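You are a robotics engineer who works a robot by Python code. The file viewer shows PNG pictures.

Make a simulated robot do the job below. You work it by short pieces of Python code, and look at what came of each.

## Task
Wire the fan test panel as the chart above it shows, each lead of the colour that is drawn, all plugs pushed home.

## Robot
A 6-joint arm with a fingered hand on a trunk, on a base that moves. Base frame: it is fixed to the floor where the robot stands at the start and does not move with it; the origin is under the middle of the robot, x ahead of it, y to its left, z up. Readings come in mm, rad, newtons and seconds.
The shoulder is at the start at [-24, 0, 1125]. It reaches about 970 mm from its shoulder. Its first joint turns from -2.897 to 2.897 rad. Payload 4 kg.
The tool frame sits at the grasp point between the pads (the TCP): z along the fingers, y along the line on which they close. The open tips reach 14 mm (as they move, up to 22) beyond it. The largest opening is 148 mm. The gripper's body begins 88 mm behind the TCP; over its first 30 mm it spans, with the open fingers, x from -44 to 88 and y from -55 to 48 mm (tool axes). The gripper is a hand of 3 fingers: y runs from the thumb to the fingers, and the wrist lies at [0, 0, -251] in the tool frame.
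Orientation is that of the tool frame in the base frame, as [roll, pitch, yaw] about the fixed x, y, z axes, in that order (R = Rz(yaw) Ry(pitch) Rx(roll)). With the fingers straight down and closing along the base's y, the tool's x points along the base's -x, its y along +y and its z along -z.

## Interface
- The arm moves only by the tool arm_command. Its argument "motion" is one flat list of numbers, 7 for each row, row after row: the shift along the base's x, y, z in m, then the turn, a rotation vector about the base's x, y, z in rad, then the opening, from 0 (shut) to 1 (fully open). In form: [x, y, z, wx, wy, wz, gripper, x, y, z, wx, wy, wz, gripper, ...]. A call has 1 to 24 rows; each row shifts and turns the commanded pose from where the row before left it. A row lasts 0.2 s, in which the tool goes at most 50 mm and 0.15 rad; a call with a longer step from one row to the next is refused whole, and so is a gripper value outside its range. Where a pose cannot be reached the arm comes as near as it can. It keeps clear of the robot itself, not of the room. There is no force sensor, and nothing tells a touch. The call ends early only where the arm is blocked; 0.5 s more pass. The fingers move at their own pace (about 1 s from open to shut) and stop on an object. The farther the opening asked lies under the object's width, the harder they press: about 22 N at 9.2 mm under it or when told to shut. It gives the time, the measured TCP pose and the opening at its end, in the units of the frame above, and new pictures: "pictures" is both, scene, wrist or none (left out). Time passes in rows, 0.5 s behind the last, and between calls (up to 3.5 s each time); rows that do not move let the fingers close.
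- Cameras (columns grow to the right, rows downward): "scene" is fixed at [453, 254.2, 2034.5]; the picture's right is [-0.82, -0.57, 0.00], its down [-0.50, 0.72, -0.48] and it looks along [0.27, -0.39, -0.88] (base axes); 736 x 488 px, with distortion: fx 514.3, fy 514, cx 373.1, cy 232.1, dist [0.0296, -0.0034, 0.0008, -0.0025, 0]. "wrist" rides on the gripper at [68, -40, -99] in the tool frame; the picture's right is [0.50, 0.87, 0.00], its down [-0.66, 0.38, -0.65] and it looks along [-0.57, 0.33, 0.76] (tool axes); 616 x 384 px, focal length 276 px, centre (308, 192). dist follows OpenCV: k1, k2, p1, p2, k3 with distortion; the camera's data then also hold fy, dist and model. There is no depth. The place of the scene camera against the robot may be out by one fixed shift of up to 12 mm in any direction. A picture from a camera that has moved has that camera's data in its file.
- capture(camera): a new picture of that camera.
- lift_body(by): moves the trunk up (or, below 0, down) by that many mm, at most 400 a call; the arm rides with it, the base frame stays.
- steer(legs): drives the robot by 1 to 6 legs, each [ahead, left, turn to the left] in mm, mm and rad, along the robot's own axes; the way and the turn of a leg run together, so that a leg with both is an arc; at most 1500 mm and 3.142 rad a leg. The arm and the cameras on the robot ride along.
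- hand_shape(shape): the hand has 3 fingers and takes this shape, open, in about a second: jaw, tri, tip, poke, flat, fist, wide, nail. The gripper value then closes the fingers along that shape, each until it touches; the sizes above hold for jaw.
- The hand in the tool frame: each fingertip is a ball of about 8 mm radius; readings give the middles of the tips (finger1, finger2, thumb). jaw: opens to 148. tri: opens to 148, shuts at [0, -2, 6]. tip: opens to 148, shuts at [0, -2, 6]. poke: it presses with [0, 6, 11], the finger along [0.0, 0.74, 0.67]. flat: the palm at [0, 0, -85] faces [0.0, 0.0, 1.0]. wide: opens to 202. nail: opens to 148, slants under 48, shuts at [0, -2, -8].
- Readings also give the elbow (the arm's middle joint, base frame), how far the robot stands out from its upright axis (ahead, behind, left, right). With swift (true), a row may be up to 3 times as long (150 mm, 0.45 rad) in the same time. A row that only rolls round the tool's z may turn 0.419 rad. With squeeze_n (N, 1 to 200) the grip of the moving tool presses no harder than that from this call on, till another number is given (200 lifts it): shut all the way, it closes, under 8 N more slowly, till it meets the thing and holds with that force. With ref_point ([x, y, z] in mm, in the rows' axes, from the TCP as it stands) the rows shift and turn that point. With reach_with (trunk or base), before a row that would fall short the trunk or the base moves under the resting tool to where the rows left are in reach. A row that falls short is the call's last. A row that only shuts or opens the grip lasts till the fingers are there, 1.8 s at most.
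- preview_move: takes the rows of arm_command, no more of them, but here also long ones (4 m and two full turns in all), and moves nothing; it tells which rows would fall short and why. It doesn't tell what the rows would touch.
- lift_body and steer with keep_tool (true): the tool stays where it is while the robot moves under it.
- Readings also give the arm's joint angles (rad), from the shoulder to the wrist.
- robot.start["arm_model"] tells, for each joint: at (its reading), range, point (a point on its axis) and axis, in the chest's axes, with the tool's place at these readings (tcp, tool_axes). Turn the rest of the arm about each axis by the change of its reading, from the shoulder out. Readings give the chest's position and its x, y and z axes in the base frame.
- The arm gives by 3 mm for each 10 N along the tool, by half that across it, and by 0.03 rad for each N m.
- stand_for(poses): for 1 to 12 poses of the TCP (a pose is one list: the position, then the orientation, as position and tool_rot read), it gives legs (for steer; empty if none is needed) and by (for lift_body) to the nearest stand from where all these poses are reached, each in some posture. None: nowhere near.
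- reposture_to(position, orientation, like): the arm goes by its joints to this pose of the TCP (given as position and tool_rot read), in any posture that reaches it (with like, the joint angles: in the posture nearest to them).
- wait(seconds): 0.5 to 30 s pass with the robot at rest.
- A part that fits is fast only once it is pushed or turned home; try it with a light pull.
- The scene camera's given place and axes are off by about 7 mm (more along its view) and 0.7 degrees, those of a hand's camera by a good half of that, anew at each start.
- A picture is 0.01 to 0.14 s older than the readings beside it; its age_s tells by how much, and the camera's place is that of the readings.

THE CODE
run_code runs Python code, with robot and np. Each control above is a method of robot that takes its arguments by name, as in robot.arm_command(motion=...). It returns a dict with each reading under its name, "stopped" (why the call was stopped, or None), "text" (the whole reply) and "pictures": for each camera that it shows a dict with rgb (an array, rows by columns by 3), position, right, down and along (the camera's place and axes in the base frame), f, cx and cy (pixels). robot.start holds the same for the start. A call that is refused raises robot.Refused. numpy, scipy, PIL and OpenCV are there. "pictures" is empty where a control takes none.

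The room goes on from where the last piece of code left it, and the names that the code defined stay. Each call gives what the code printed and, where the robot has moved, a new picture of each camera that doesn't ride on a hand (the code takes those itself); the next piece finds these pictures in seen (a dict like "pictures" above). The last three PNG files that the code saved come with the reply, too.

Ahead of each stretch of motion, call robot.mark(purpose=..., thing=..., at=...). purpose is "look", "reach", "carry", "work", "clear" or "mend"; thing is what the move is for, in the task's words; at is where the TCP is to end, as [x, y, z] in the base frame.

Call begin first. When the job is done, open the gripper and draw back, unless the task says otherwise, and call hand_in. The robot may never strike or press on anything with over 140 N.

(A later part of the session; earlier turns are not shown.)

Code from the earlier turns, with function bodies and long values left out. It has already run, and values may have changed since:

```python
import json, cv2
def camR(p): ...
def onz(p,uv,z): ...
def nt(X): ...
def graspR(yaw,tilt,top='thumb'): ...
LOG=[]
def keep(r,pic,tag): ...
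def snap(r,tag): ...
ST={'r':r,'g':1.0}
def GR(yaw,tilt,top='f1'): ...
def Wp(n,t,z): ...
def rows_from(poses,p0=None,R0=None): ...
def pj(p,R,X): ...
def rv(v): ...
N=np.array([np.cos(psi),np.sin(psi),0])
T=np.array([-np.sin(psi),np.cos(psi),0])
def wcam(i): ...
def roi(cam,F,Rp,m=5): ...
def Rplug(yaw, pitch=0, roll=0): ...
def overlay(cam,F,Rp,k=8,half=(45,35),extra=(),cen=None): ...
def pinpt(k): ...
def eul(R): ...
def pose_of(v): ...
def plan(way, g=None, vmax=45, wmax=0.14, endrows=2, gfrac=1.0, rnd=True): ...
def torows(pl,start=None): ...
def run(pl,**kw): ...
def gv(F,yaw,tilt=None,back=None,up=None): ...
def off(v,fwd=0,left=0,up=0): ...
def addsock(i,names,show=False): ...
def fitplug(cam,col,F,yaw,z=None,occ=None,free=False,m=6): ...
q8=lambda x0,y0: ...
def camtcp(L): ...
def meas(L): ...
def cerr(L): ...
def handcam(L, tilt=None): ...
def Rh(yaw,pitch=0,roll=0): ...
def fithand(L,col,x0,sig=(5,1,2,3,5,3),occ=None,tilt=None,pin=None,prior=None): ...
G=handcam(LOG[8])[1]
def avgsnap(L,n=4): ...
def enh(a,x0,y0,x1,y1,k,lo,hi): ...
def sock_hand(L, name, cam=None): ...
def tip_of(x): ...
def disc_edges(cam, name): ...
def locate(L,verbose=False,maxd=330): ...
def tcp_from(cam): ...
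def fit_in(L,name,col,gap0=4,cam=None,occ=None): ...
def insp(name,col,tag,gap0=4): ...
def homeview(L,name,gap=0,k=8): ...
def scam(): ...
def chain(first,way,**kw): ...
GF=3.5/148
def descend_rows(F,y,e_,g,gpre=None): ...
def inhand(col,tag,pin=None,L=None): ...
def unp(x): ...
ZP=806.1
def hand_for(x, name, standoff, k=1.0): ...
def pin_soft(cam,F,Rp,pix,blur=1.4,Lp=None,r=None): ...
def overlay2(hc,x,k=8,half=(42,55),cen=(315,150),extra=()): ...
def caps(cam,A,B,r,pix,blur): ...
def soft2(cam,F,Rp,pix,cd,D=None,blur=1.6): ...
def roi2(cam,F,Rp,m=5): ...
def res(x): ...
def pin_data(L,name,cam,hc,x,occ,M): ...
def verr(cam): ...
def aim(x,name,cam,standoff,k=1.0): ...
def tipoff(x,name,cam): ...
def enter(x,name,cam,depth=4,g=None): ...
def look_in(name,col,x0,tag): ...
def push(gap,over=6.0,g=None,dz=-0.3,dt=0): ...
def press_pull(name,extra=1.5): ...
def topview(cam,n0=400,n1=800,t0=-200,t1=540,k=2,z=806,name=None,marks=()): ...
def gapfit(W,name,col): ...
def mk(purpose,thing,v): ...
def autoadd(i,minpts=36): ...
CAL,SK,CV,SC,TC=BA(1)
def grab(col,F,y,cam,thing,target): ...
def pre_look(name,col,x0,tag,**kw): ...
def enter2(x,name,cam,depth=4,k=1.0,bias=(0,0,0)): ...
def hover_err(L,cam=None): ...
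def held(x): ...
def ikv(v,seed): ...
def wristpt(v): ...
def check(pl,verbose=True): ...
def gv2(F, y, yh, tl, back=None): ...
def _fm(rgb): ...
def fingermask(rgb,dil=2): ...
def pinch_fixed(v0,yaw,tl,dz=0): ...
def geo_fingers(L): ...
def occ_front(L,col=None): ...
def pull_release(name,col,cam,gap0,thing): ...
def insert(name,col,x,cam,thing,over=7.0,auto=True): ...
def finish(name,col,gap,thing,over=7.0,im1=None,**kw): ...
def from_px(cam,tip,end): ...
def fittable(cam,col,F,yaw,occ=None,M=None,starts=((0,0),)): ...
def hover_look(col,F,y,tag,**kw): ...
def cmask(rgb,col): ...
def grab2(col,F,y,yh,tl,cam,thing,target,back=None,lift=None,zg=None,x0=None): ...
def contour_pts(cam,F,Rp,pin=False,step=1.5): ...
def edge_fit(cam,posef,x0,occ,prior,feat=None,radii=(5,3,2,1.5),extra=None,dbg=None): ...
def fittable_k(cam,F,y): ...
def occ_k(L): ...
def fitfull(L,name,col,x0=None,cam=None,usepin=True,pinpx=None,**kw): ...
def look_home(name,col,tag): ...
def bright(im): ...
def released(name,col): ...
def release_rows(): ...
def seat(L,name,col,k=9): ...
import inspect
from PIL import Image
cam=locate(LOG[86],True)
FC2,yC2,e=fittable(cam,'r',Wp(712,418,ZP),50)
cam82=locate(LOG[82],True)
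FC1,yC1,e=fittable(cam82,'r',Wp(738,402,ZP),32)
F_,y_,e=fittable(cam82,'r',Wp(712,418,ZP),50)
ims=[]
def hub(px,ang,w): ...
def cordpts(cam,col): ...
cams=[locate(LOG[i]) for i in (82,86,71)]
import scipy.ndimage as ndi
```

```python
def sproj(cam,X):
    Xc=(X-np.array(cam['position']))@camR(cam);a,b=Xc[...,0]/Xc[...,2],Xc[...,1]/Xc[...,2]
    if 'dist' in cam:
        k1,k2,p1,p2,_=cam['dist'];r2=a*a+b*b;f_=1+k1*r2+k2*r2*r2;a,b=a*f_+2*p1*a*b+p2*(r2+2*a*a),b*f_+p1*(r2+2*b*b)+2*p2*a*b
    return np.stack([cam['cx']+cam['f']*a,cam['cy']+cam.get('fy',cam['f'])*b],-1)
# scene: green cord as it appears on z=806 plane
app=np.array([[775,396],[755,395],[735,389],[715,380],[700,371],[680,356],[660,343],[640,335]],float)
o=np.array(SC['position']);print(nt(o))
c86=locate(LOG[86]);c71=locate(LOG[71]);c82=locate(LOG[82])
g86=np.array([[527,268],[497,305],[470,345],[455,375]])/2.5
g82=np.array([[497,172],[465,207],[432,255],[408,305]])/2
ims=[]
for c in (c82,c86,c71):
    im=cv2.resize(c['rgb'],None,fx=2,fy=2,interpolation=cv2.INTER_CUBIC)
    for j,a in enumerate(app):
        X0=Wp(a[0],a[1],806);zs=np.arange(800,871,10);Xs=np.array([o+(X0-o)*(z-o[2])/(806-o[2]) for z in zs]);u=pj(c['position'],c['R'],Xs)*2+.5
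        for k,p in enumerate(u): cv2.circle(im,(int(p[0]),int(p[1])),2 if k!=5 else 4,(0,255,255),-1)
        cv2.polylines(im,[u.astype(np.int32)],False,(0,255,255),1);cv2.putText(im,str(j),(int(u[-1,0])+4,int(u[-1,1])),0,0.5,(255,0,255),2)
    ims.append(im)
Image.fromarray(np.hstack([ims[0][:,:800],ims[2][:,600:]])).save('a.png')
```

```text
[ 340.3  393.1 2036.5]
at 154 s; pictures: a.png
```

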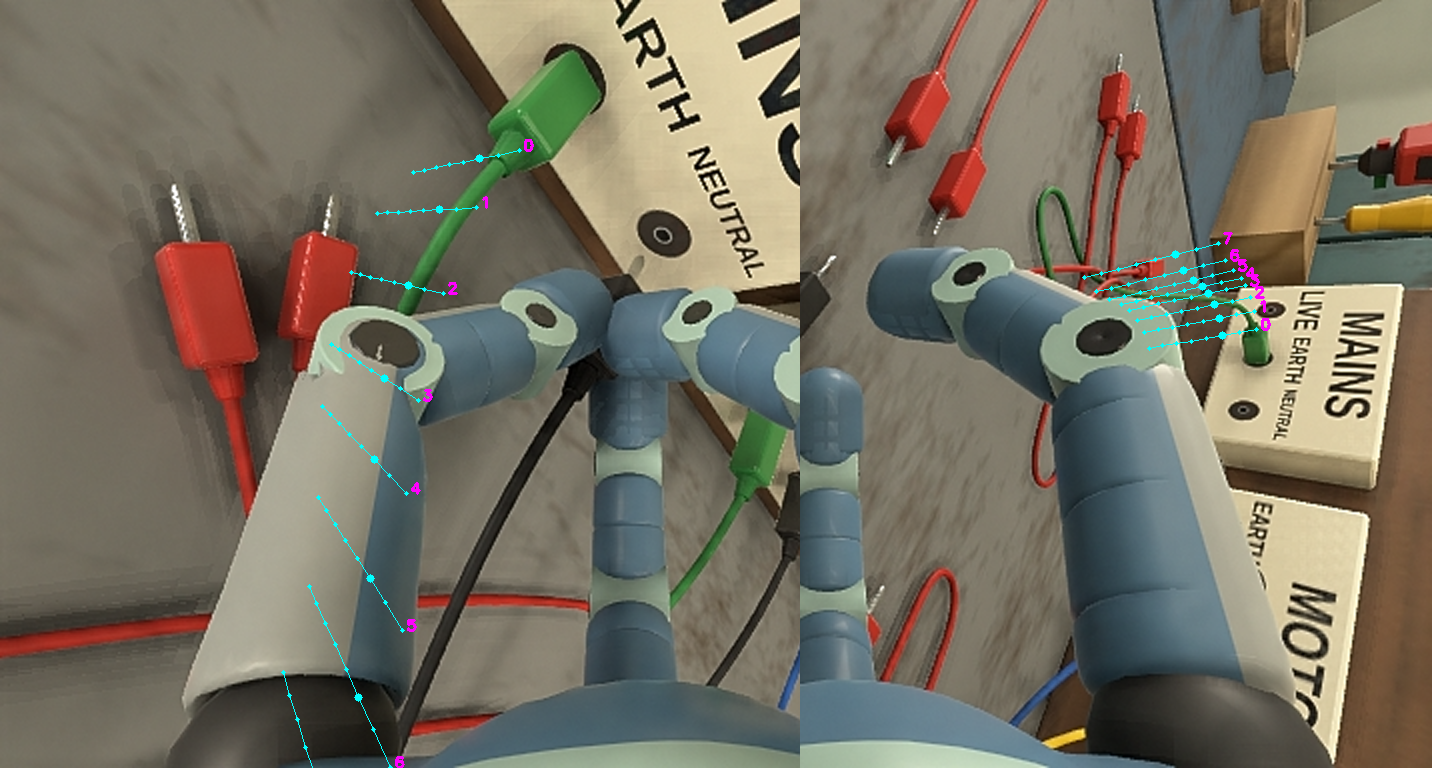

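```python
def pose_of(v):
    R=GR(v[3],v[4])
    if len(v)>5:
        a=np.radians(v[3]);R=rv((N*np.cos(a)+T*np.sin(a))*np.radians(v[5]))@R
    return Wp(*v[:3]),R
def finger_rz(w):
    rt=np.interp(w,[0,25,148],[8,20.5,82]);tip=np.array([rt,6.])
    k2=np.array([np.interp(w,[0,25,80,148],[42,50,60,66.3]),np.interp(w,[0,25,80,148],[-39.3,-41,-45,-48])])
    k1=np.array([np.interp(w,[0,25,80,148],[22,33,55,78.3]),np.interp(w,[0,25,80,148],[-10,-11,-14,-15.5])])
    return [tip,k1,k2,np.array([30,-90.])]
def handpts(v,w):
    p,R=pose_of(v);out={}
    for nm,ang in (('f1',30),('f2',150),('th',-90)):
        e=np.array([np.cos(np.radians(ang)),np.sin(np.radians(ang)),0]);J=[e*a[0]+np.array([0,0,a[1]]) for a in finger_rz(w)];rad=[8.2,8.8,10.5,12];P=[];r_=[]
        for i in range(3):
            for s in np.linspace(0,1,8): P.append(J[i]+(J[i+1]-J[i])*s);r_.append(rad[i]+(rad[i+1]-rad[i])*s)
        X=p+np.array(P)@R.T;out[nm]=(np.c_[X@N,X@T,X[:,2]],np.array(r_))
    X=p+np.array([[0,0,-112.],[75,-44,-105],[0,0,-251]])@R.T;X=np.c_[X@N,X@T,X[:,2]]
    out['palm']=(X[:1],np.array([50.]));out['cam']=(X[1:2],np.array([22.]));out['wr']=(X[2:],np.array([60.]));return out
def dense(P,k=8): P=np.array(P,float);return np.concatenate([np.linspace(P[i],P[i+1],k) for i in range(len(P)-1)])
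GREEN=dense([[745,396.6,868],[735.4,395,864],[718.6,389,857],[704,380.4,842],[693,371,830],[677,356,815],[660,343,806]])
BLACK=dense([[745,348.8,868],[730,348,864],[712,346,855],[680,342,835],[640,335,818]])
def boxd(P,F,y,z=ZP):
    a=np.radians(y);d=P-np.r_[F[0],F[1],z];l=np.c_[d[:,0]*np.cos(a)+d[:,1]*np.sin(a)+14,-d[:,0]*np.sin(a)+d[:,1]*np.cos(a),d[:,2]];q=np.abs(l)-[14,6.5,6.5]
    return np.linalg.norm(np.maximum(q,0),axis=1)+np.minimum(q.max(1),0)
def clear(v,w,plugs={},cords={},show=True):
    H_=handpts(v,w);o={}
    def put(k,d,nm):
        if k not in o or d<o[k][0]: o[k]=(round(float(d),1),nm)
    for nm,(P,r_) in H_.items():
        put('bench',(P[:,2]-r_).min()-799.6,nm);put('panel',783.6-(P[:,0]+r_).max(),nm)
        for k,pl_ in plugs.items(): put(k,(boxd(P,*pl_)-r_).min(),nm)
        for k,C_ in cords.items(): put(k,(np.linalg.norm(P[:,None]-C_[None],axis=2)-r_[:,None]).min()-2,nm)
    if show: print(o)
    return o
def tipat(tip,yaw,tilt,roll,w,ang=150):
    v=np.array([0,0,0,yaw,tilt,roll],float);R=pose_of(v)[1];r_=finger_rz(w)[0];X=R@np.array([r_[0]*np.cos(np.radians(ang)),r_[0]*np.sin(np.radians(ang)),r_[1]]);v[:3]=np.array(tip)-nt(X);return v
PLG={'C1':((736.2,400),29),'C2':((711.5,418.6),51.5),'B1':((603,440),118),'B2':((568,428),118),'EARTH':((783.6,396.6),0,868.4),'NEU':((783.6,348.8),0,868.4)}
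CRD={'green':GREEN,'black':BLACK}
for yaw,tilt,roll,w in [(30,45,8,148),(35,45,8,110),(25,52,8,110),(20,55,8,90),(40,40,10,90),(30,52,10,70)]:
    print(yaw,tilt,roll,w)
    for tip in ([716.3,404.5,817.8],[730,378,809.5]):
        v=tipat(tip,yaw,tilt,roll,w);clear(v,w,PLG,CRD);H_=handpts(v,w);print('   f2 k1,k2',H_['f2'][0][[7,15]].round(),'th',H_['th'][0][0].round(),'f1',H_['f1'][0][0].round())
```

```text
30 45 8 148
{'bench': (10.0, 'f2'), 'panel': (12.9, 'f1'), 'C1': (0.6, 'f2'), 'C2': (-0.2, 'f2'), 'B1': (73.1, 'f2'), 'B2': (89.0, 'palm'), 'EARTH': (49.3, 'f2'), 'NEU': (63.8, 'f2'), 'green': (6.2, 'f2'), 'black': (40.6, 'f2')}
   f2 k1,k2 [[704. 398. 835.]
 [684. 395. 863.]] th [646. 526. 838.] f1 [763. 498. 914.]
{'bench': (1.7, 'f2'), 'panel': (-0.8, 'f1'), 'C1': (1.3, 'f2'), 'C2': (21.8, 'f2'), 'B1': (58.2, 'th'), 'B2': (85.3, 'th'), 'EARTH': (45.8, 'f2'), 'NEU': (44.5, 'f2'), 'green': (-1.3, 'f2'), 'black': (11.6, 'f2')}
   f2 k1,k2 [[718. 372. 826.]
 [698. 368. 855.]] th [660. 500. 829.] f1 [776. 472. 906.]
35 45 8 110
{'bench': (10.0, 'f2'), 'panel': (30.0, 'f1'), 'C1': (0.6, 'f2'), 'C2': (-0.2, 'f2'), 'B1': (52.2, 'th'), 'B2': (75.7, 'th'), 'EARTH': (49.5, 'f2'), 'NEU': (58.8, 'f2'), 'green': (-3.1, 'f2'), 'black': (24.6, 'f2')}
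   f2 k1,k2 [[706. 392. 831.]
 [689. 379. 855.]] th [654. 493. 833.] f1 [745. 479. 892.]
{'bench': (1.7, 'f2'), 'panel': (16.3, 'f1'), 'C1': (1.5, 'f2'), 'C2': (24.6, 'f2'), 'B1': (43.5, 'th'), 'B2': (69.9, 'th'), 'EARTH': (38.7, 'f1'), 'NEU': (42.7, 'f2'), 'green': (8.8, 'f2'), 'black': (-4.0, 'f2')}
   f2 k1,k2 [[720. 366. 823.]
 [703. 353. 846.]] th [668. 467. 825.] f1 [759. 453. 883.]
25 52 8 110
{'bench': (10.0, 'f2'), 'panel': (24.8, 'f1'), 'C1': (0.6, 'f2'), 'C2': (-0.2, 'f2'), 'B1': (59.3, 'th'), 'B2': (68.5, 'palm'), 'EARTH': (50.9, 'f2'), 'NEU': (64.7, 'f2'), 'green': (2.5, 'f2'), 'black': (29.4, 'f2')}
   f2 k1,k2 [[702. 394. 829.]
 [681. 383. 850.]] th [671. 502. 833.] f1 [751. 469. 899.]
{'bench': (1.7, 'f2'), 'panel': (11.1, 'f1'), 'C1': (1.5, 'f2'), 'C2': (22.2, 'f2'), 'B1': (49.6, 'th'), 'B2': (69.3, 'palm'), 'EARTH': (33.4, 'f1'), 'NEU': (49.0, 'f2'), 'green': (2.5, 'f2'), 'black': (0.7, 'f2')}
   f2 k1,k2 [[716. 368. 821.]
 [695. 357. 842.]] th [684. 476. 825.] f1 [764. 442. 891.]
20 55 8 90
{'bench': (10.0, 'f2'), 'panel': (28.7, 'f1'), 'C1': (0.6, 'f2'), 'C2': (-0.2, 'f2'), 'B1': (50.9, 'palm'), 'B2': (58.4, 'palm'), 'EARTH': (45.5, 'f1'), 'NEU': (66.1, 'f2'), 'green': (2.2, 'f2'), 'black': (25.3, 'f2')}
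   f2 k1,k2 [[701. 393. 826.]
 [678. 379. 843.]] th [685. 490. 831.] f1 [747. 454. 889.]
{'bench': (1.7, 'f2'), 'panel': (15.0, 'f1'), 'C1': (1.5, 'f2'), 'C2': (22.1, 'f2'), 'B1': (47.7, 'th'), 'B2': (60.1, 'palm'), 'EARTH': (16.5, 'f1'), 'NEU': (51.8, 'f2'), 'green': (2.5, 'f2'), 'black': (-1.2, 'f2')}
   f2 k1,k2 [[715. 366. 818.]
 [692. 353. 835.]] th [699. 463. 822.] f1 [760. 428. 880.]
40 40 10 90
{'bench': (10.0, 'f2'), 'panel': (35.8, 'f1'), 'C1': (0.6, 'f2'), 'C2': (-0.2, 'f2'), 'B1': (46.7, 'th'), 'B2': (72.8, 'th'), 'EARTH': (46.7, 'f2'), 'NEU': (50.7, 'f2'), 'green': (-9.3, 'f2'), 'black': (14.7, 'f2')}
   f2 k1,k2 [[709. 389. 831.]
 [697. 371. 853.]] th [658. 474. 834.] f1 [740. 471. 876.]
{'bench': (1.7, 'f2'), 'panel': (22.1, 'f1'), 'C1': (1.5, 'f2'), 'C2': (25.1, 'f2'), 'B1': (40.7, 'th'), 'B2': (67.7, 'th'), 'EARTH': (27.0, 'f1'), 'NEU': (37.4, 'f2'), 'green': (16.9, 'f2'), 'black': (-12.0, 'f2')}
   f2 k1,k2 [[723. 363. 822.]
 [711. 345. 845.]] th [672. 447. 825.] f1 [753. 445. 868.]
30 52 10 70
{'bench': (10.0, 'f2'), 'panel': (38.6, 'f1'), 'C1': (0.3, 'f2'), 'C2': (-0.2, 'f2'), 'B1': (43.4, 'th'), 'B2': (64.0, 'palm'), 'EARTH': (39.3, 'f1'), 'NEU': (60.6, 'f2'), 'green': (-8.6, 'f2'), 'black': (11.9, 'f2')}
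   f2 k1,k2 [[705. 388. 825.]
 [687. 367. 840.]] th [680. 468. 831.] f1 [737. 448. 874.]
{'bench': (1.7, 'f2'), 'panel': (24.9, 'f1'), 'C1': (1.5, 'f2'), 'C2': (16.8, 'th'), 'B1': (36.9, 'th'), 'B2': (65.9, 'th'), 'EARTH': (8.6, 'f1'), 'NEU': (49.3, 'f2'), 'green': (11.9, 'f1'), 'black': (-9.3, 'f2')}
   f2 k1,k2 [[719. 362. 817.]
 [700. 341. 832.]] th [693. 442. 822.] f1 [750. 422. 866.]
at 154 s; pictures: none, as the robot has not moved
```

```python
def plan6(way,gs,vmax=45,wmax=0.14,rnd=True,ends=True):
    # way: poses [n,t,z,yaw,tilt,(roll)], gs: opening in mm at each of them
    f6=lambda v:np.r_[v,np.zeros(6-len(v))]
    P=np.array([np.r_[f6(ST['cmd']),ST['g']*148]]+[np.r_[f6(np.array(w_,float)),g_] for w_,g_ in zip(way,gs)])
    if rnd and len(P)>2:
        for it in range(3):
            Q=[P[0]]
            for i in range(1,len(P)-1): Q+=[P[i]+(P[i-1]-P[i])*0.25,P[i]+(P[i+1]-P[i])*0.25]
            P=np.array(Q+[P[-1]])
    D=np.concatenate([np.linspace(P[i],P[i+1],30,endpoint=False) for i in range(len(P)-1)]+[P[-1:]]);d=np.diff(D,axis=0)
    cst=np.maximum(np.maximum(np.linalg.norm(d[:,:3],axis=1)/vmax,np.radians(np.linalg.norm(d[:,3:6],axis=1))/wmax),np.abs(d[:,6])/24)+1e-9
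    sacc=np.r_[0,np.cumsum(cst)];n=max(1,int(np.ceil(sacc[-1]+1.1*ends)));wts=np.ones(n)
    if n>=3 and ends: wts[0]=0.6;wts[-1]=0.4
    ss=np.cumsum(wts)/wts.sum()*sacc[-1];V=np.array([np.interp(ss,sacc,D[:,j]) for j in range(7)]).T
    return [(v[:6] if abs(v[5])>1e-6 else v[:5],min(1,v[6]/148)) for v in V]
def clearpath(pl,plugs={},cords={}):
    o={};f6=lambda v:np.r_[v,np.zeros(6-len(v))];prev=(f6(ST['cmd']),ST['g'])
    for i,(v,g) in enumerate(pl):
        for s in (.33,.67,1):
            c=clear(prev[0]+(f6(v)-prev[0])*s,148*(prev[1]+(g-prev[1])*s),plugs,cords,False)
            for k in c:
                if k not in o or c[k][0]<o[k][0]: o[k]=c[k]+(i,)
        prev=(f6(v),g)
    print(o);return o
RK=(30,52,8,135)
for tip in ([715,403,817.4],[729.6,382.7,817.4],[667,470,817.4]):
    v=tipat(tip,*RK);print(v);clear(v,RK[3],PLG,CRD);H_=handpts(v,RK[3]);print('   f2 k1,k2',H_['f2'][0][[7,15]].round(),'th',H_['th'][0][0].round(),'f1',H_['f1'][0][0].round())
vh=tipat([710,407,835],*RK)
pl=plan6([[705,365,935,5,60,0],tipat([700,420,890],*RK),vh],[30,RK[3],RK[3]],vmax=40);print(check(pl));clearpath(pl,PLG,CRD)
topview(scam(),n0=400,n1=850,t0=300,t1=800,k=2,name='b.png')
```

```text
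[701.  464.3 859.6  30.   52.    8. ]
{'bench': (9.6, 'f2'), 'panel': (26.2, 'f1'), 'C1': (-0.2, 'f2'), 'C2': (-0.6, 'f2'), 'B1': (62.0, 'th'), 'B2': (73.0, 'palm'), 'EARTH': (51.9, 'f2'), 'NEU': (64.9, 'f2'), 'green': (4.1, 'f2'), 'black': (34.1, 'f2')}
   f2 k1,k2 [[701. 394. 831.]
 [679. 387. 855.]] th [650. 515. 836.] f1 [749. 483. 915.]
[715.6 444.  859.6  30.   52.    8. ]
{'bench': (9.6, 'f2'), 'panel': (11.6, 'f1'), 'C1': (-1.0, 'f2'), 'C2': (21.2, 'f2'), 'B1': (57.2, 'th'), 'B2': (79.5, 'palm'), 'EARTH': (42.8, 'f2'), 'NEU': (44.8, 'f2'), 'green': (-2.3, 'f2'), 'black': (11.3, 'f2')}
   f2 k1,k2 [[716. 374. 831.]
 [694. 367. 855.]] th [665. 495. 836.] f1 [764. 463. 915.]
[653.  531.3 859.6  30.   52.    8. ]
{'bench': (9.6, 'f2'), 'panel': (74.2, 'f1'), 'C1': (80.1, 'f2'), 'C2': (53.6, 'f2'), 'B1': (37.7, 'f2'), 'B2': (64.5, 'f2'), 'EARTH': (111.4, 'f2'), 'NEU': (141.9, 'f2'), 'green': (85.5, 'f2'), 'black': (109.4, 'f2')}
   f2 k1,k2 [[653. 461. 831.]
 [631. 454. 855.]] th [602. 582. 836.] f1 [701. 550. 915.]
rows 8 max ik err 0.0 wrist n 599 cam n 660 q min [-23.  41. 104. -17. -49.  48.] max [-22.  49. 114.  30. -29.  76.] max step [ 1.  5.  4. 11.  5.  8.]
True
{'bench': (27.2, 'f2', 7), 'panel': (23.7, 'f1', 0), 'C1': (17.4, 'f2', 7), 'C2': (14.2, 'f2', 7), 'B1': (73.3, 'f2', 7), 'B2': (88.4, 'palm', 7), 'EARTH': (22.4, 'th', 0), 'NEU': (16.6, 'f2', 0), 'green': (8.9, 'f2', 7), 'black': (17.3, 'f2', 0)}
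at 154 s; pictures: b.png
```

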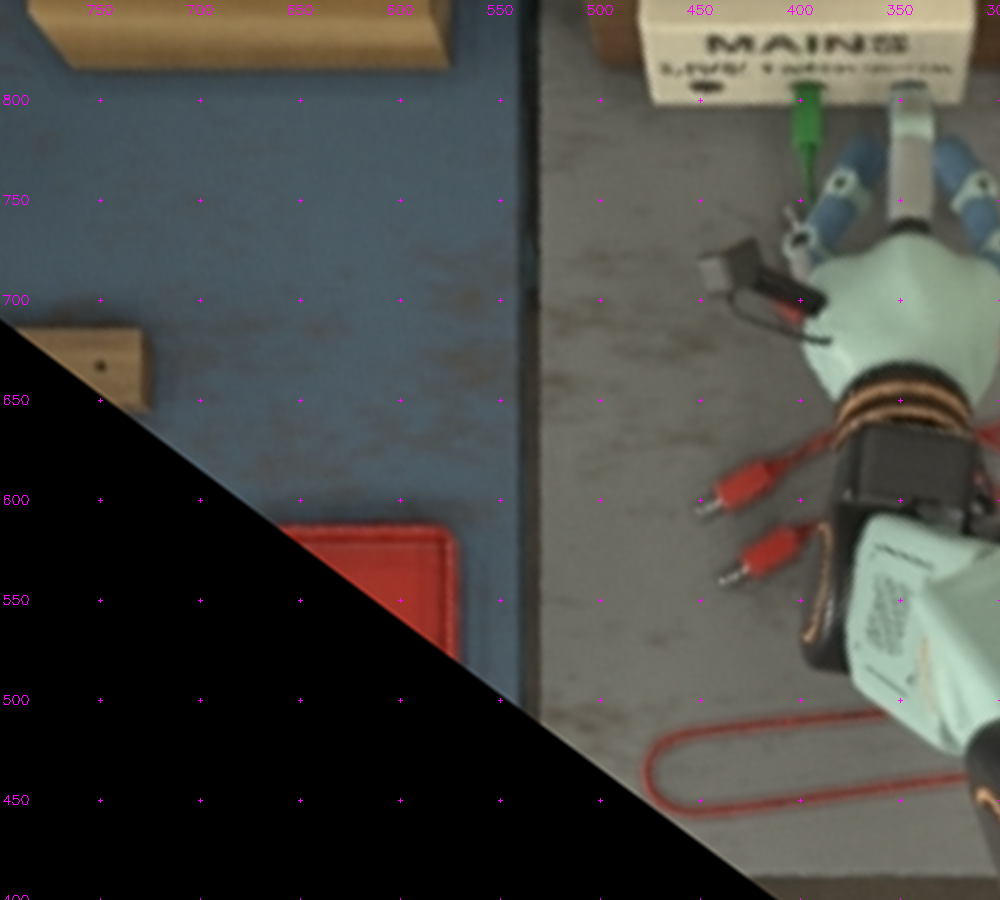

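```python
RK=(28,52,10,135)
vh=tipat([711,407,833],*RK)
pl=plan6([[705,365,935,5,60,0],tipat([700,420,890],*RK),vh],[30,RK[3],RK[3]],vmax=40)
assert check(pl);clearpath(pl,PLG,CRD)
mk('reach','red plug lying under the green cord',tipat([715,403,817.4],*RK));run(pl)
W=snap(ST['r'],'hover rake');cam=locate(W,True);print(W['tips'])
def tipw(L,cam,i=1): p,R=tcp_from(cam);return nt(p+R@L['tips'][i]),nt(L['tp']+L['tR']@L['tips'][i])
print(tipw(W,cam))
Image.fromarray(np.hstack([cv2.resize(W['rgb'],None,fx=2,fy=2,interpolation=cv2.INTER_CUBIC),overlay(cam,FC2,Rplug(yC2),k=8,half=(40,48))])).save('a.png')
```

```text
rows 8 max ik err 0.0 wrist n 602 cam n 660 q min [-24.  41. 104. -17. -49.  48.] max [-21.  49. 114.  30. -29.  78.] max step [ 1.  5.  4. 11.  5.  8.]
{'bench': (25.2, 'f2', 7), 'panel': (23.7, 'f1', 0), 'C1': (15.4, 'f2', 7), 'C2': (12.2, 'f2', 7), 'B1': (72.8, 'f2', 7), 'B2': (89.0, 'palm', 7), 'EARTH': (22.4, 'th', 0), 'NEU': (16.6, 'f2', 0), 'green': (8.4, 'f2', 7), 'black': (17.3, 'f2', 0)}
t 156.4 cmd [699.8 467.4 877.3  28.   52.   10. ] err [ 1.6  2.  -1.6] [0.  0.  0.1] gw 131.4 q [-21.  50. 103. -17. -31.  78.]
  locate {'LIVE': 48, 'NEU': 36} [ 0.4 -0.7 -0.9] [ 0.5 -0.1 -0.1]
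[[ 65.2  37.6   6.1]
 [-64.8  37.3   6.2]
 [ -0.2 -76.1   5.7]]
(array([712.9, 407.6, 832.4]), array([712.7, 409.7, 831.6]))
at 156 s; pictures: scene, a.png
```

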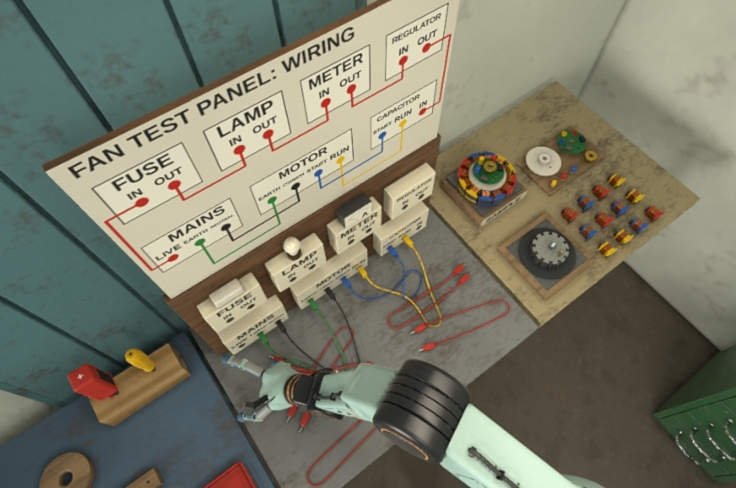

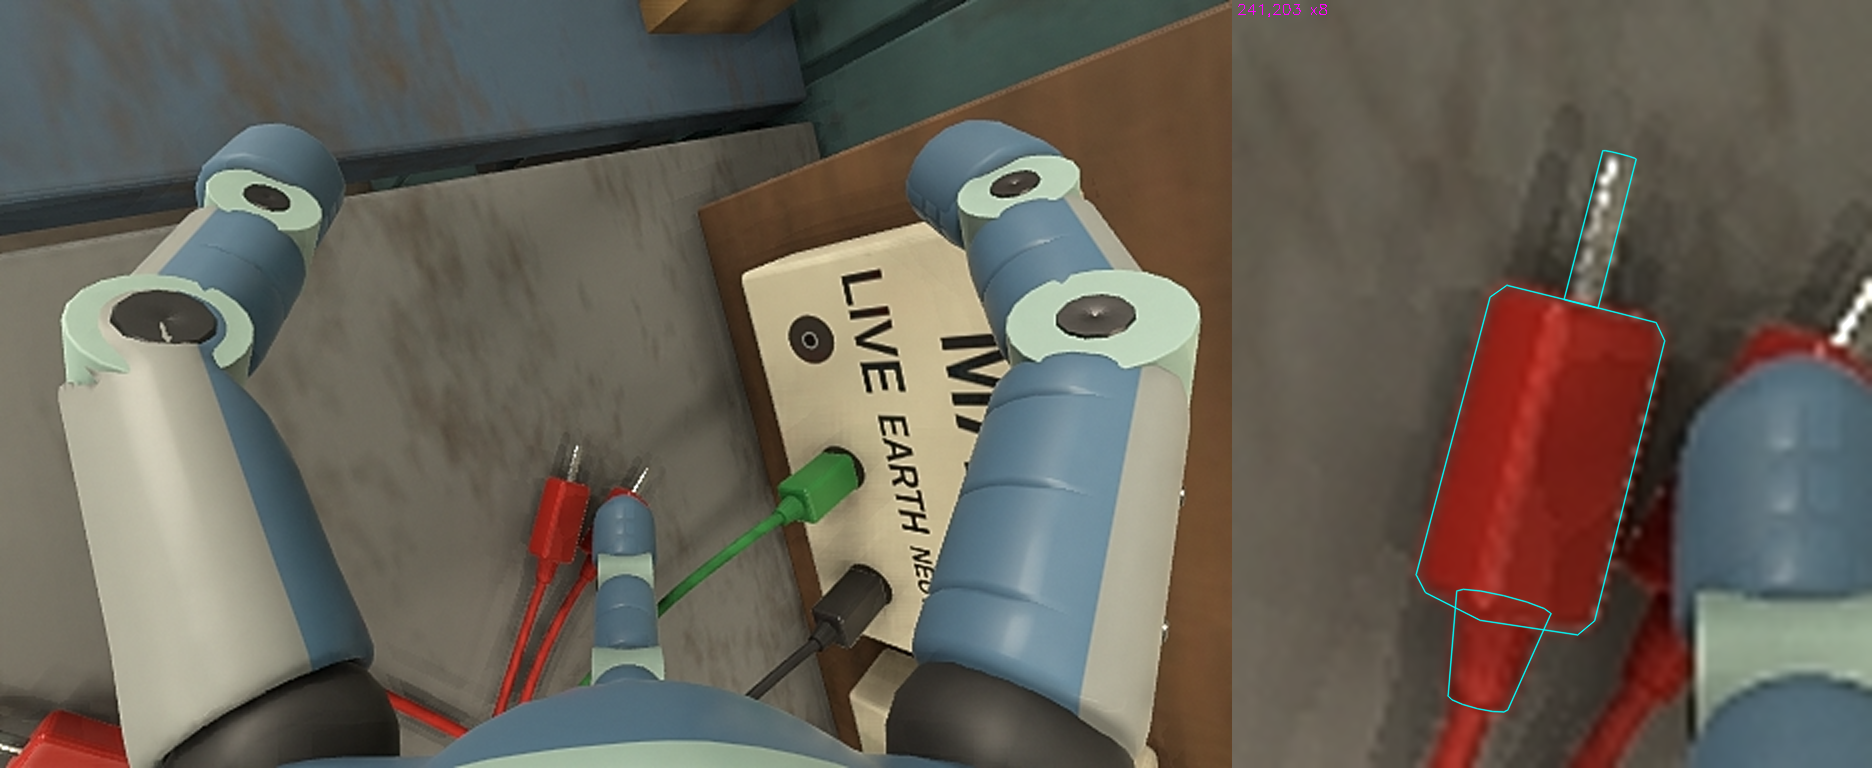

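```python
er=np.array([1.8,0.6,-0.7])
tp_=lambda a,yaw=28:tipat(np.array(a)-er,yaw,52,10,135)
g=135/148
mk('work','slide the outer red plug clear so it can be gripped',tp_([668,470,816.6],22))
pl=[(tp_([713.6,404,824]),g),(tp_([714,403,818.5]),g),(tp_([714,403,816.6]),g),(tp_([711,406.5,816.6]),g),(tp_([705,413.5,816.6]),g),(tp_([697,423.5,816.6],27),g),(tp_([689,435,816.6],26),g),(tp_([681,447,816.6],25),g),(tp_([674,459,816.6],23),g),(tp_([668,470,816.6],22),g)]
assert check(pl);run(pl)
W=snap(ST['r'],'raked C2');cam=locate(W,True);print(W['tips'],tipw(W,cam))
Image.fromarray(cv2.resize(W['rgb'],None,fx=2.5,fy=2.5,interpolation=cv2.INTER_CUBIC)).save('a.png')
topview(cam,n0=560,n1=780,t0=320,t1=560,k=4,name='b.png')
```

```text
rows 10 max ik err 0.0 wrist n 603 cam n 627 q min [-32.  50. 103. -17. -34.  65.] max [-21.  52. 105.   9. -32.  78.] max step [2. 1. 1. 6. 0. 3.]
t 158.7 cmd [661.4 530.7 861.6  22.   52.   10. ] err [ 0.2  1.1 -1.4] [ 0.   0.  -0.1] gw 133.9 q [-32.  52. 103.  10. -33.  65.]
  locate {'LIVE': 43} [ 0.1 -0.1  0.2] [-0.1 -0.1 -0. ]
[[ 65.2  37.6   6.1]
 [-66.4  37.2   5.7]
 [ -0.2 -76.1   5.7]] (array([665.8, 469.3, 815.8]), array([665.3, 470.2, 815.2]))
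at 159 s; pictures: scene, a.png, b.png
```

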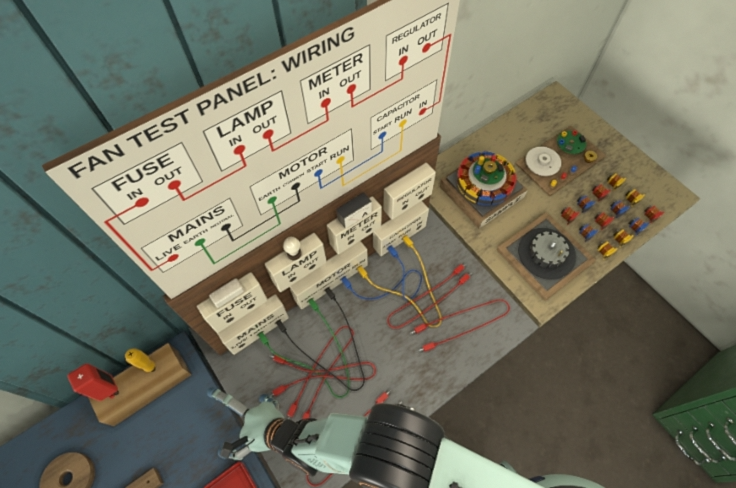

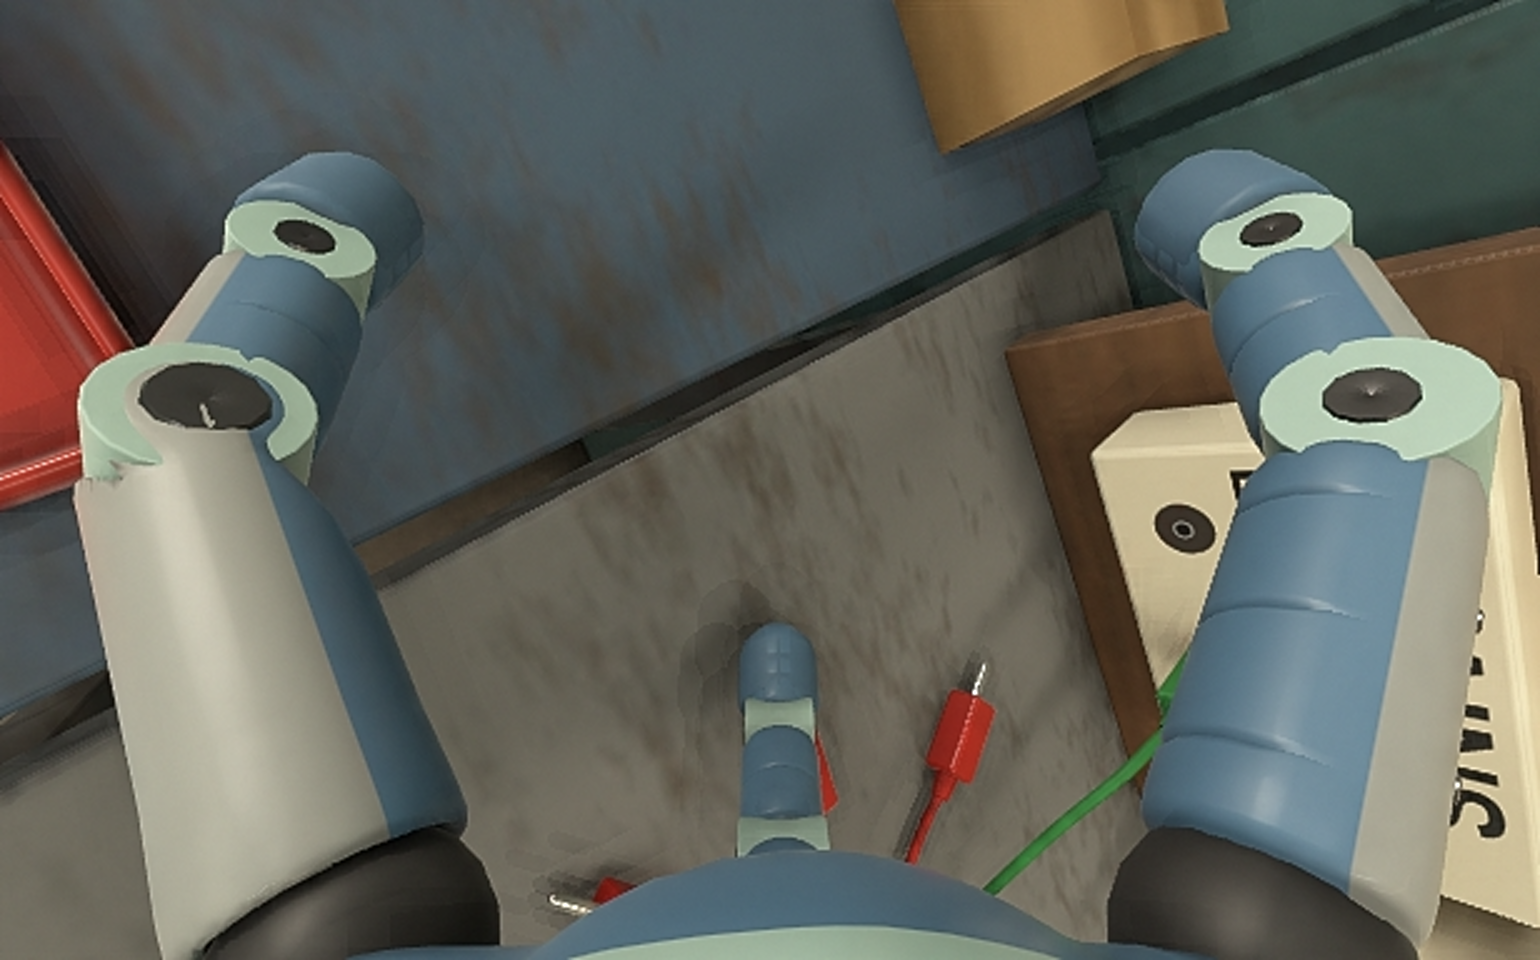

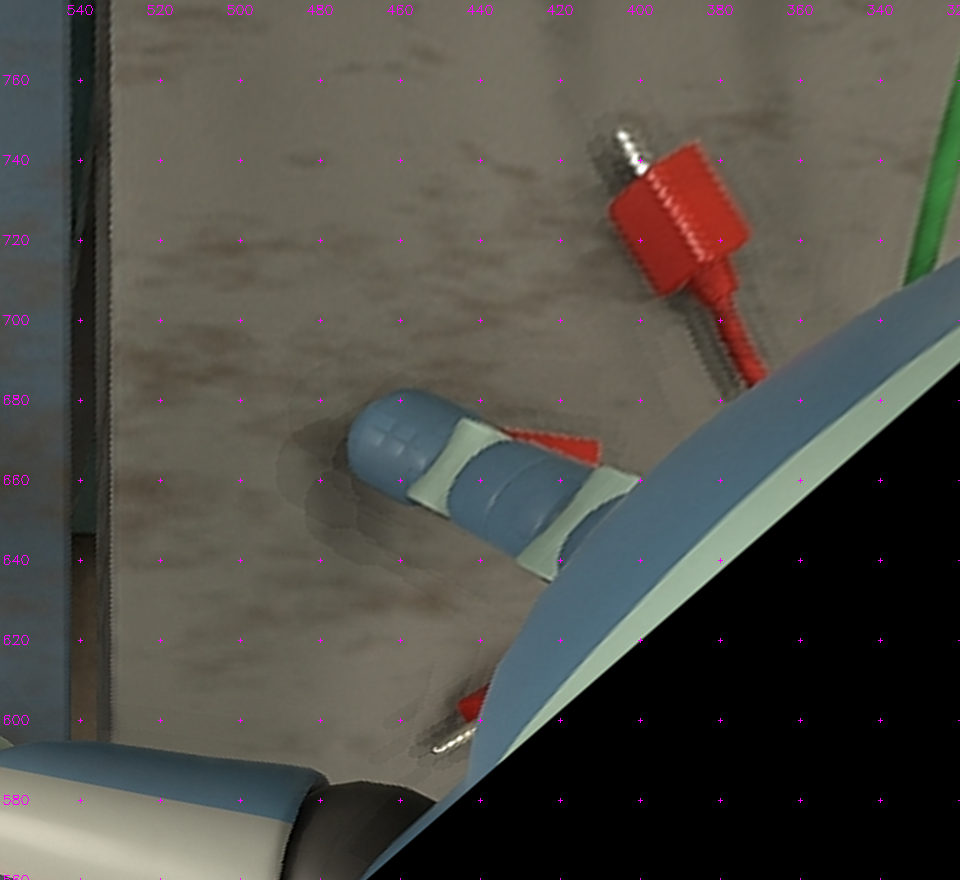

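```python
sc=scam();topview(sc,n0=520,n1=800,t0=180,t1=560,k=4,name='b.png')
FC1,yC1,e=fittable(cam,'r',Wp(736,400,ZP),29);print(nt(FC1),yC1,e)
```

```text
[736.3 398.4 806.1] 31.444011877826863 0.05341470522447707
at 159 s; pictures: b.png
```

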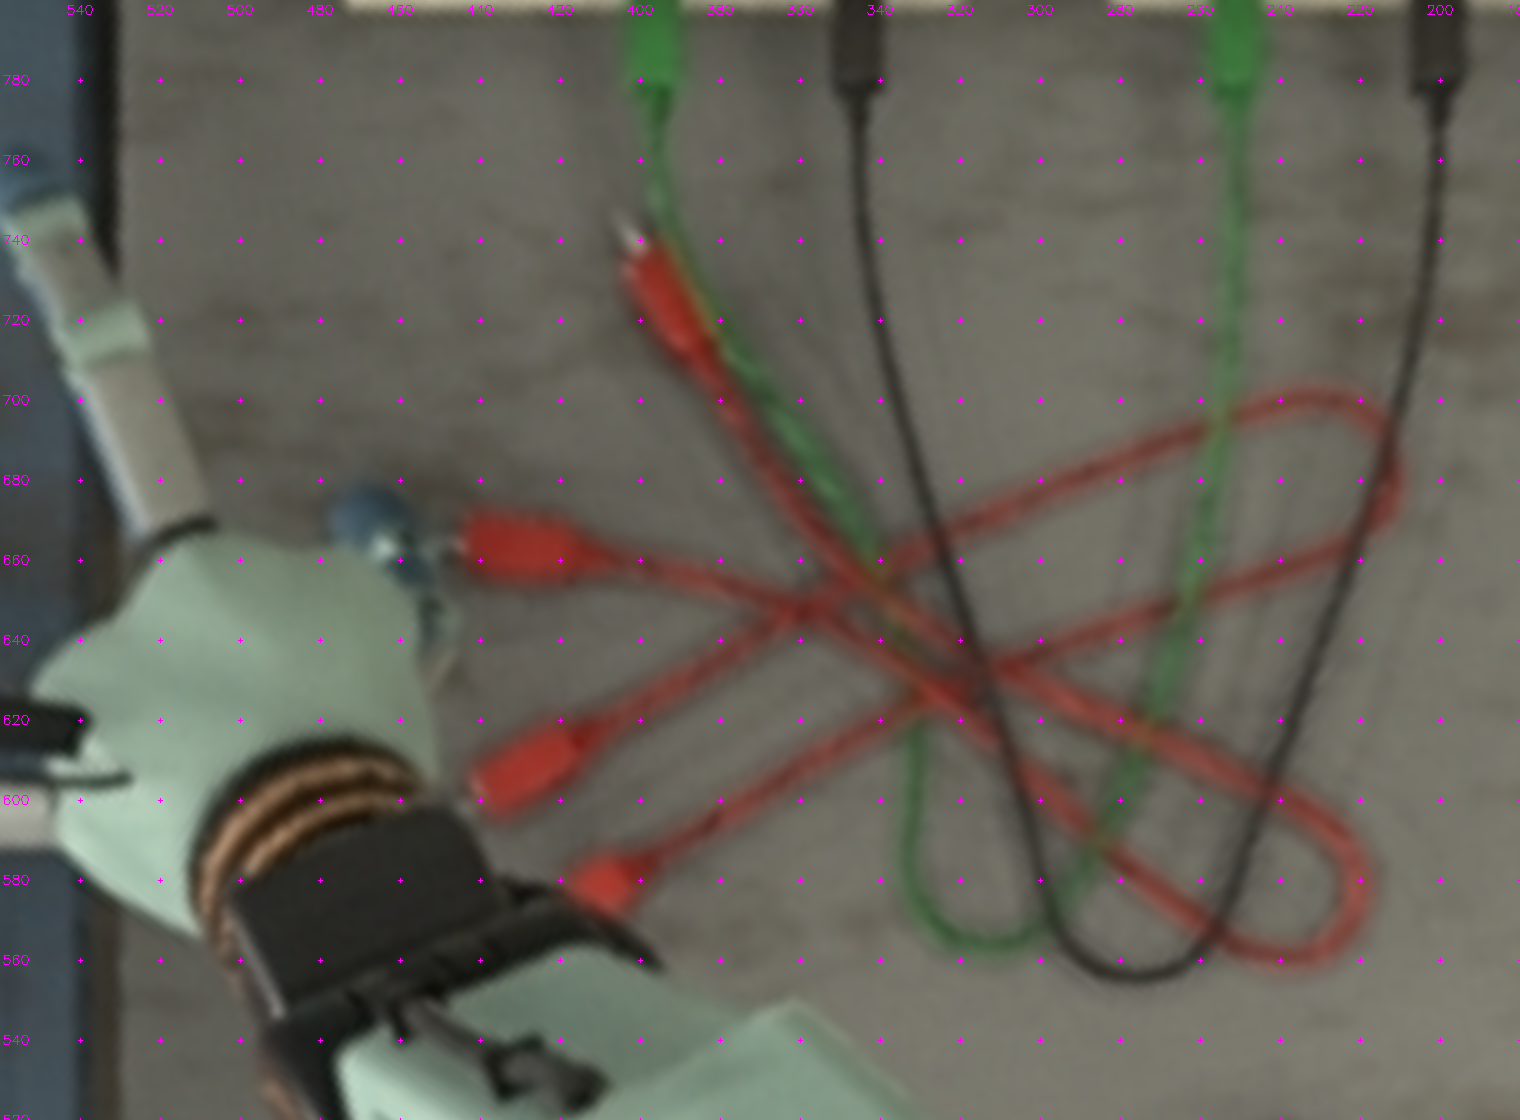

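```python
F=Wp(664,444,ZP);y=84
PLG['C2']=((664,444),84);PLG['C1']=((736.3,398.4),31.4)
BLACK=dense([[745,348.8,868],[730,348,864],[712,345,855],[680,335,838],[640,319,820],[600,305,810]]);CRD['black']=BLACK
vg=gv(F,y);vh=off(vg,-8,8,28)
pl=plan6([[662,505,880,35,52,8],[658,440,870,75,52,0],vh],[110,35,25],vmax=35);assert check(pl);clearpath(pl,PLG,CRD);clear(vg,25,PLG,CRD)
mk('reach','outer red plug',vg);run(pl)
cam,F,y=hover_look('r',F,y,'hover C2')
```

```text
rows 9 max ik err 0.0 wrist n 696 cam n 588 q min [ -30.   48.   89. -100.  -51.   68.] max [ -5.  57. 107.  -0. -33.  96.] max step [ 4.  3.  5. 16.  5.  6.]
{'bench': (12.7, 'f2', 0), 'panel': (64.1, 'f1', 0), 'C1': (31.3, 'f2', 8), 'C2': (14.2, 'f2', 8), 'B1': (17.5, 'th', 8), 'B2': (36.4, 'th', 8), 'EARTH': (58.1, 'f2', 7), 'NEU': (55.4, 'f2', 8), 'green': (4.7, 'f2', 8), 'black': (9.6, 'f2', 8)}
{'bench': (-1.5, 'f2'), 'panel': (73.4, 'f2'), 'C1': (7.2, 'f2'), 'C2': (3.1, 'th'), 'B1': (6.4, 'th'), 'B2': (28.3, 'th'), 'EARTH': (60.3, 'f2'), 'NEU': (54.3, 'palm'), 'green': (-5.7, 'f2'), 'black': (-0.2, 'f2')}
t 161.0 cmd [652.8 414.4 846.1  84.   52. ] err [ 1.7  2.8 -0.3] [ 0.   0.1 -0.2] gw 27.8 q [  -5.   58.   89. -100.  -51.   96.]
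plug [662.8 445.2 806.1] 82.7 rms 0.037
at 161 s; pictures: scene, a.png
```

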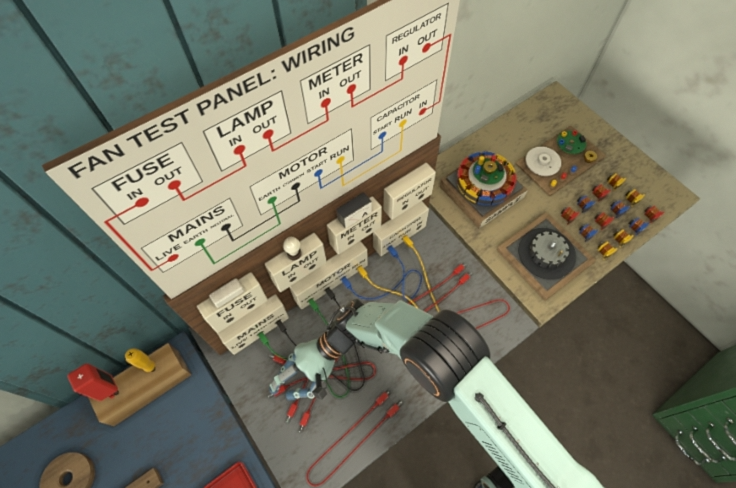

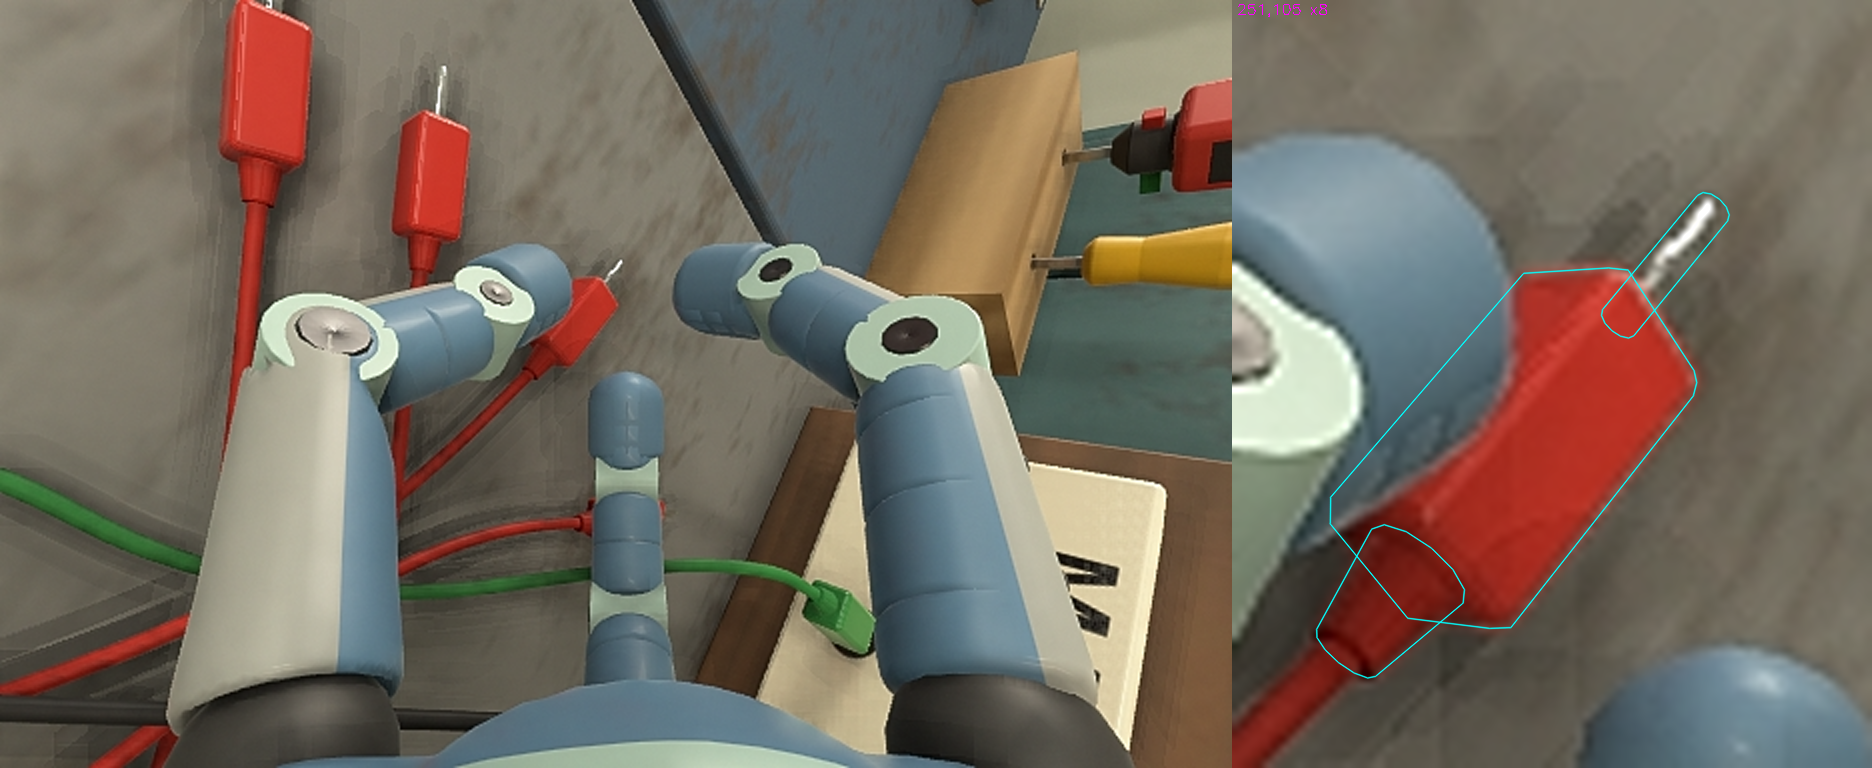

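```python
e_=hover_err(LOG[-1],cam);vg=gv2(F,y,y,52);vg[2]=818.8;vg=vg-e_;print(e_)
mk('reach','outer red plug',vg)
pl=plan([off(vg,0,0,13),vg],vmax=15)+[(vg,GF)]*3;assert check(pl);r=run(pl);Wc=snap(r,'closed');print((Wc['tips']@G.T).ravel())
vs=gv2(Wp(628,513,ZP),96,96,52);vs[2]=820.3;vs[:2]-=e_[:2]
tp=Wc['tips']@G.T
if tp[2,1]-tp[1,1]>20.5:
    mk('carry','outer red plug, out of the inner plug\'s way',vs)
    pl=plan([off(vg,5,0,14),off(vs,-12,0,13),vs],vmax=16);assert check(pl);r=run(pl)
    W=snap(r,'park');x,hc,cam,cs,_=fitfull(W,None,'r',x0=[22.5,0,-14,1,-5,0]);print((W['tips']@G.T).ravel(),x,cs)
    Image.fromarray(np.hstack([cv2.resize(W['rgb'],None,fx=2,fy=2,interpolation=cv2.INTER_CUBIC),overlay2(hc,x,k=8,half=(40,48),cen=(312,158))])).save('a.png')
    sc=scam();topview(sc,n0=520,n1=800,t0=180,t1=560,k=3,name='b.png')
```

```text
[ 0.   0.9 -0.2  0.   0. ]
rows 7 max ik err 0.0 wrist n 698 cam n 569 q min [  -5.   58.   86. -100.  -51.   95.] max [ -5.  61.  88. -98. -50.  96.] max step [0. 1. 1. 1. 1. 1.]
t 163.2 cmd [659.9 421.9 819.   82.7  52. ] err [ 0.3  2.9 -1.3] [-0.1  0.1  0.1] gw 10.5 q [ -6.  61.  85. -99. -50.  96.]
[  4.8   0.3   3.6   2.8 -13.3  -6.8   0.2  11.6  -7.4]
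rows 7 max ik err 0.0 wrist n 716 cam n 569 q min [ -12.   60.   79. -108.  -54.   96.] max [ -6.  64.  87. -98. -50. 100.] max step [1. 1. 2. 3. 1. 1.]
t 165.1 cmd [630.3 489.7 820.3  96.   52. ] err [ 0.1  0.9 -0.1] [-0.1 -0.1  0. ] gw 8.7 q [ -12.   64.   78. -108.  -54.  101.]
[  3.5  -0.9   2.4   2.5 -13.9  -6.    0.4   9.3  -7.4] [ 26.4  -0.3 -14.5   2.1  -7.8  -0.1] 7.974237739429182
at 165 s; pictures: scene, a.png, b.png
```

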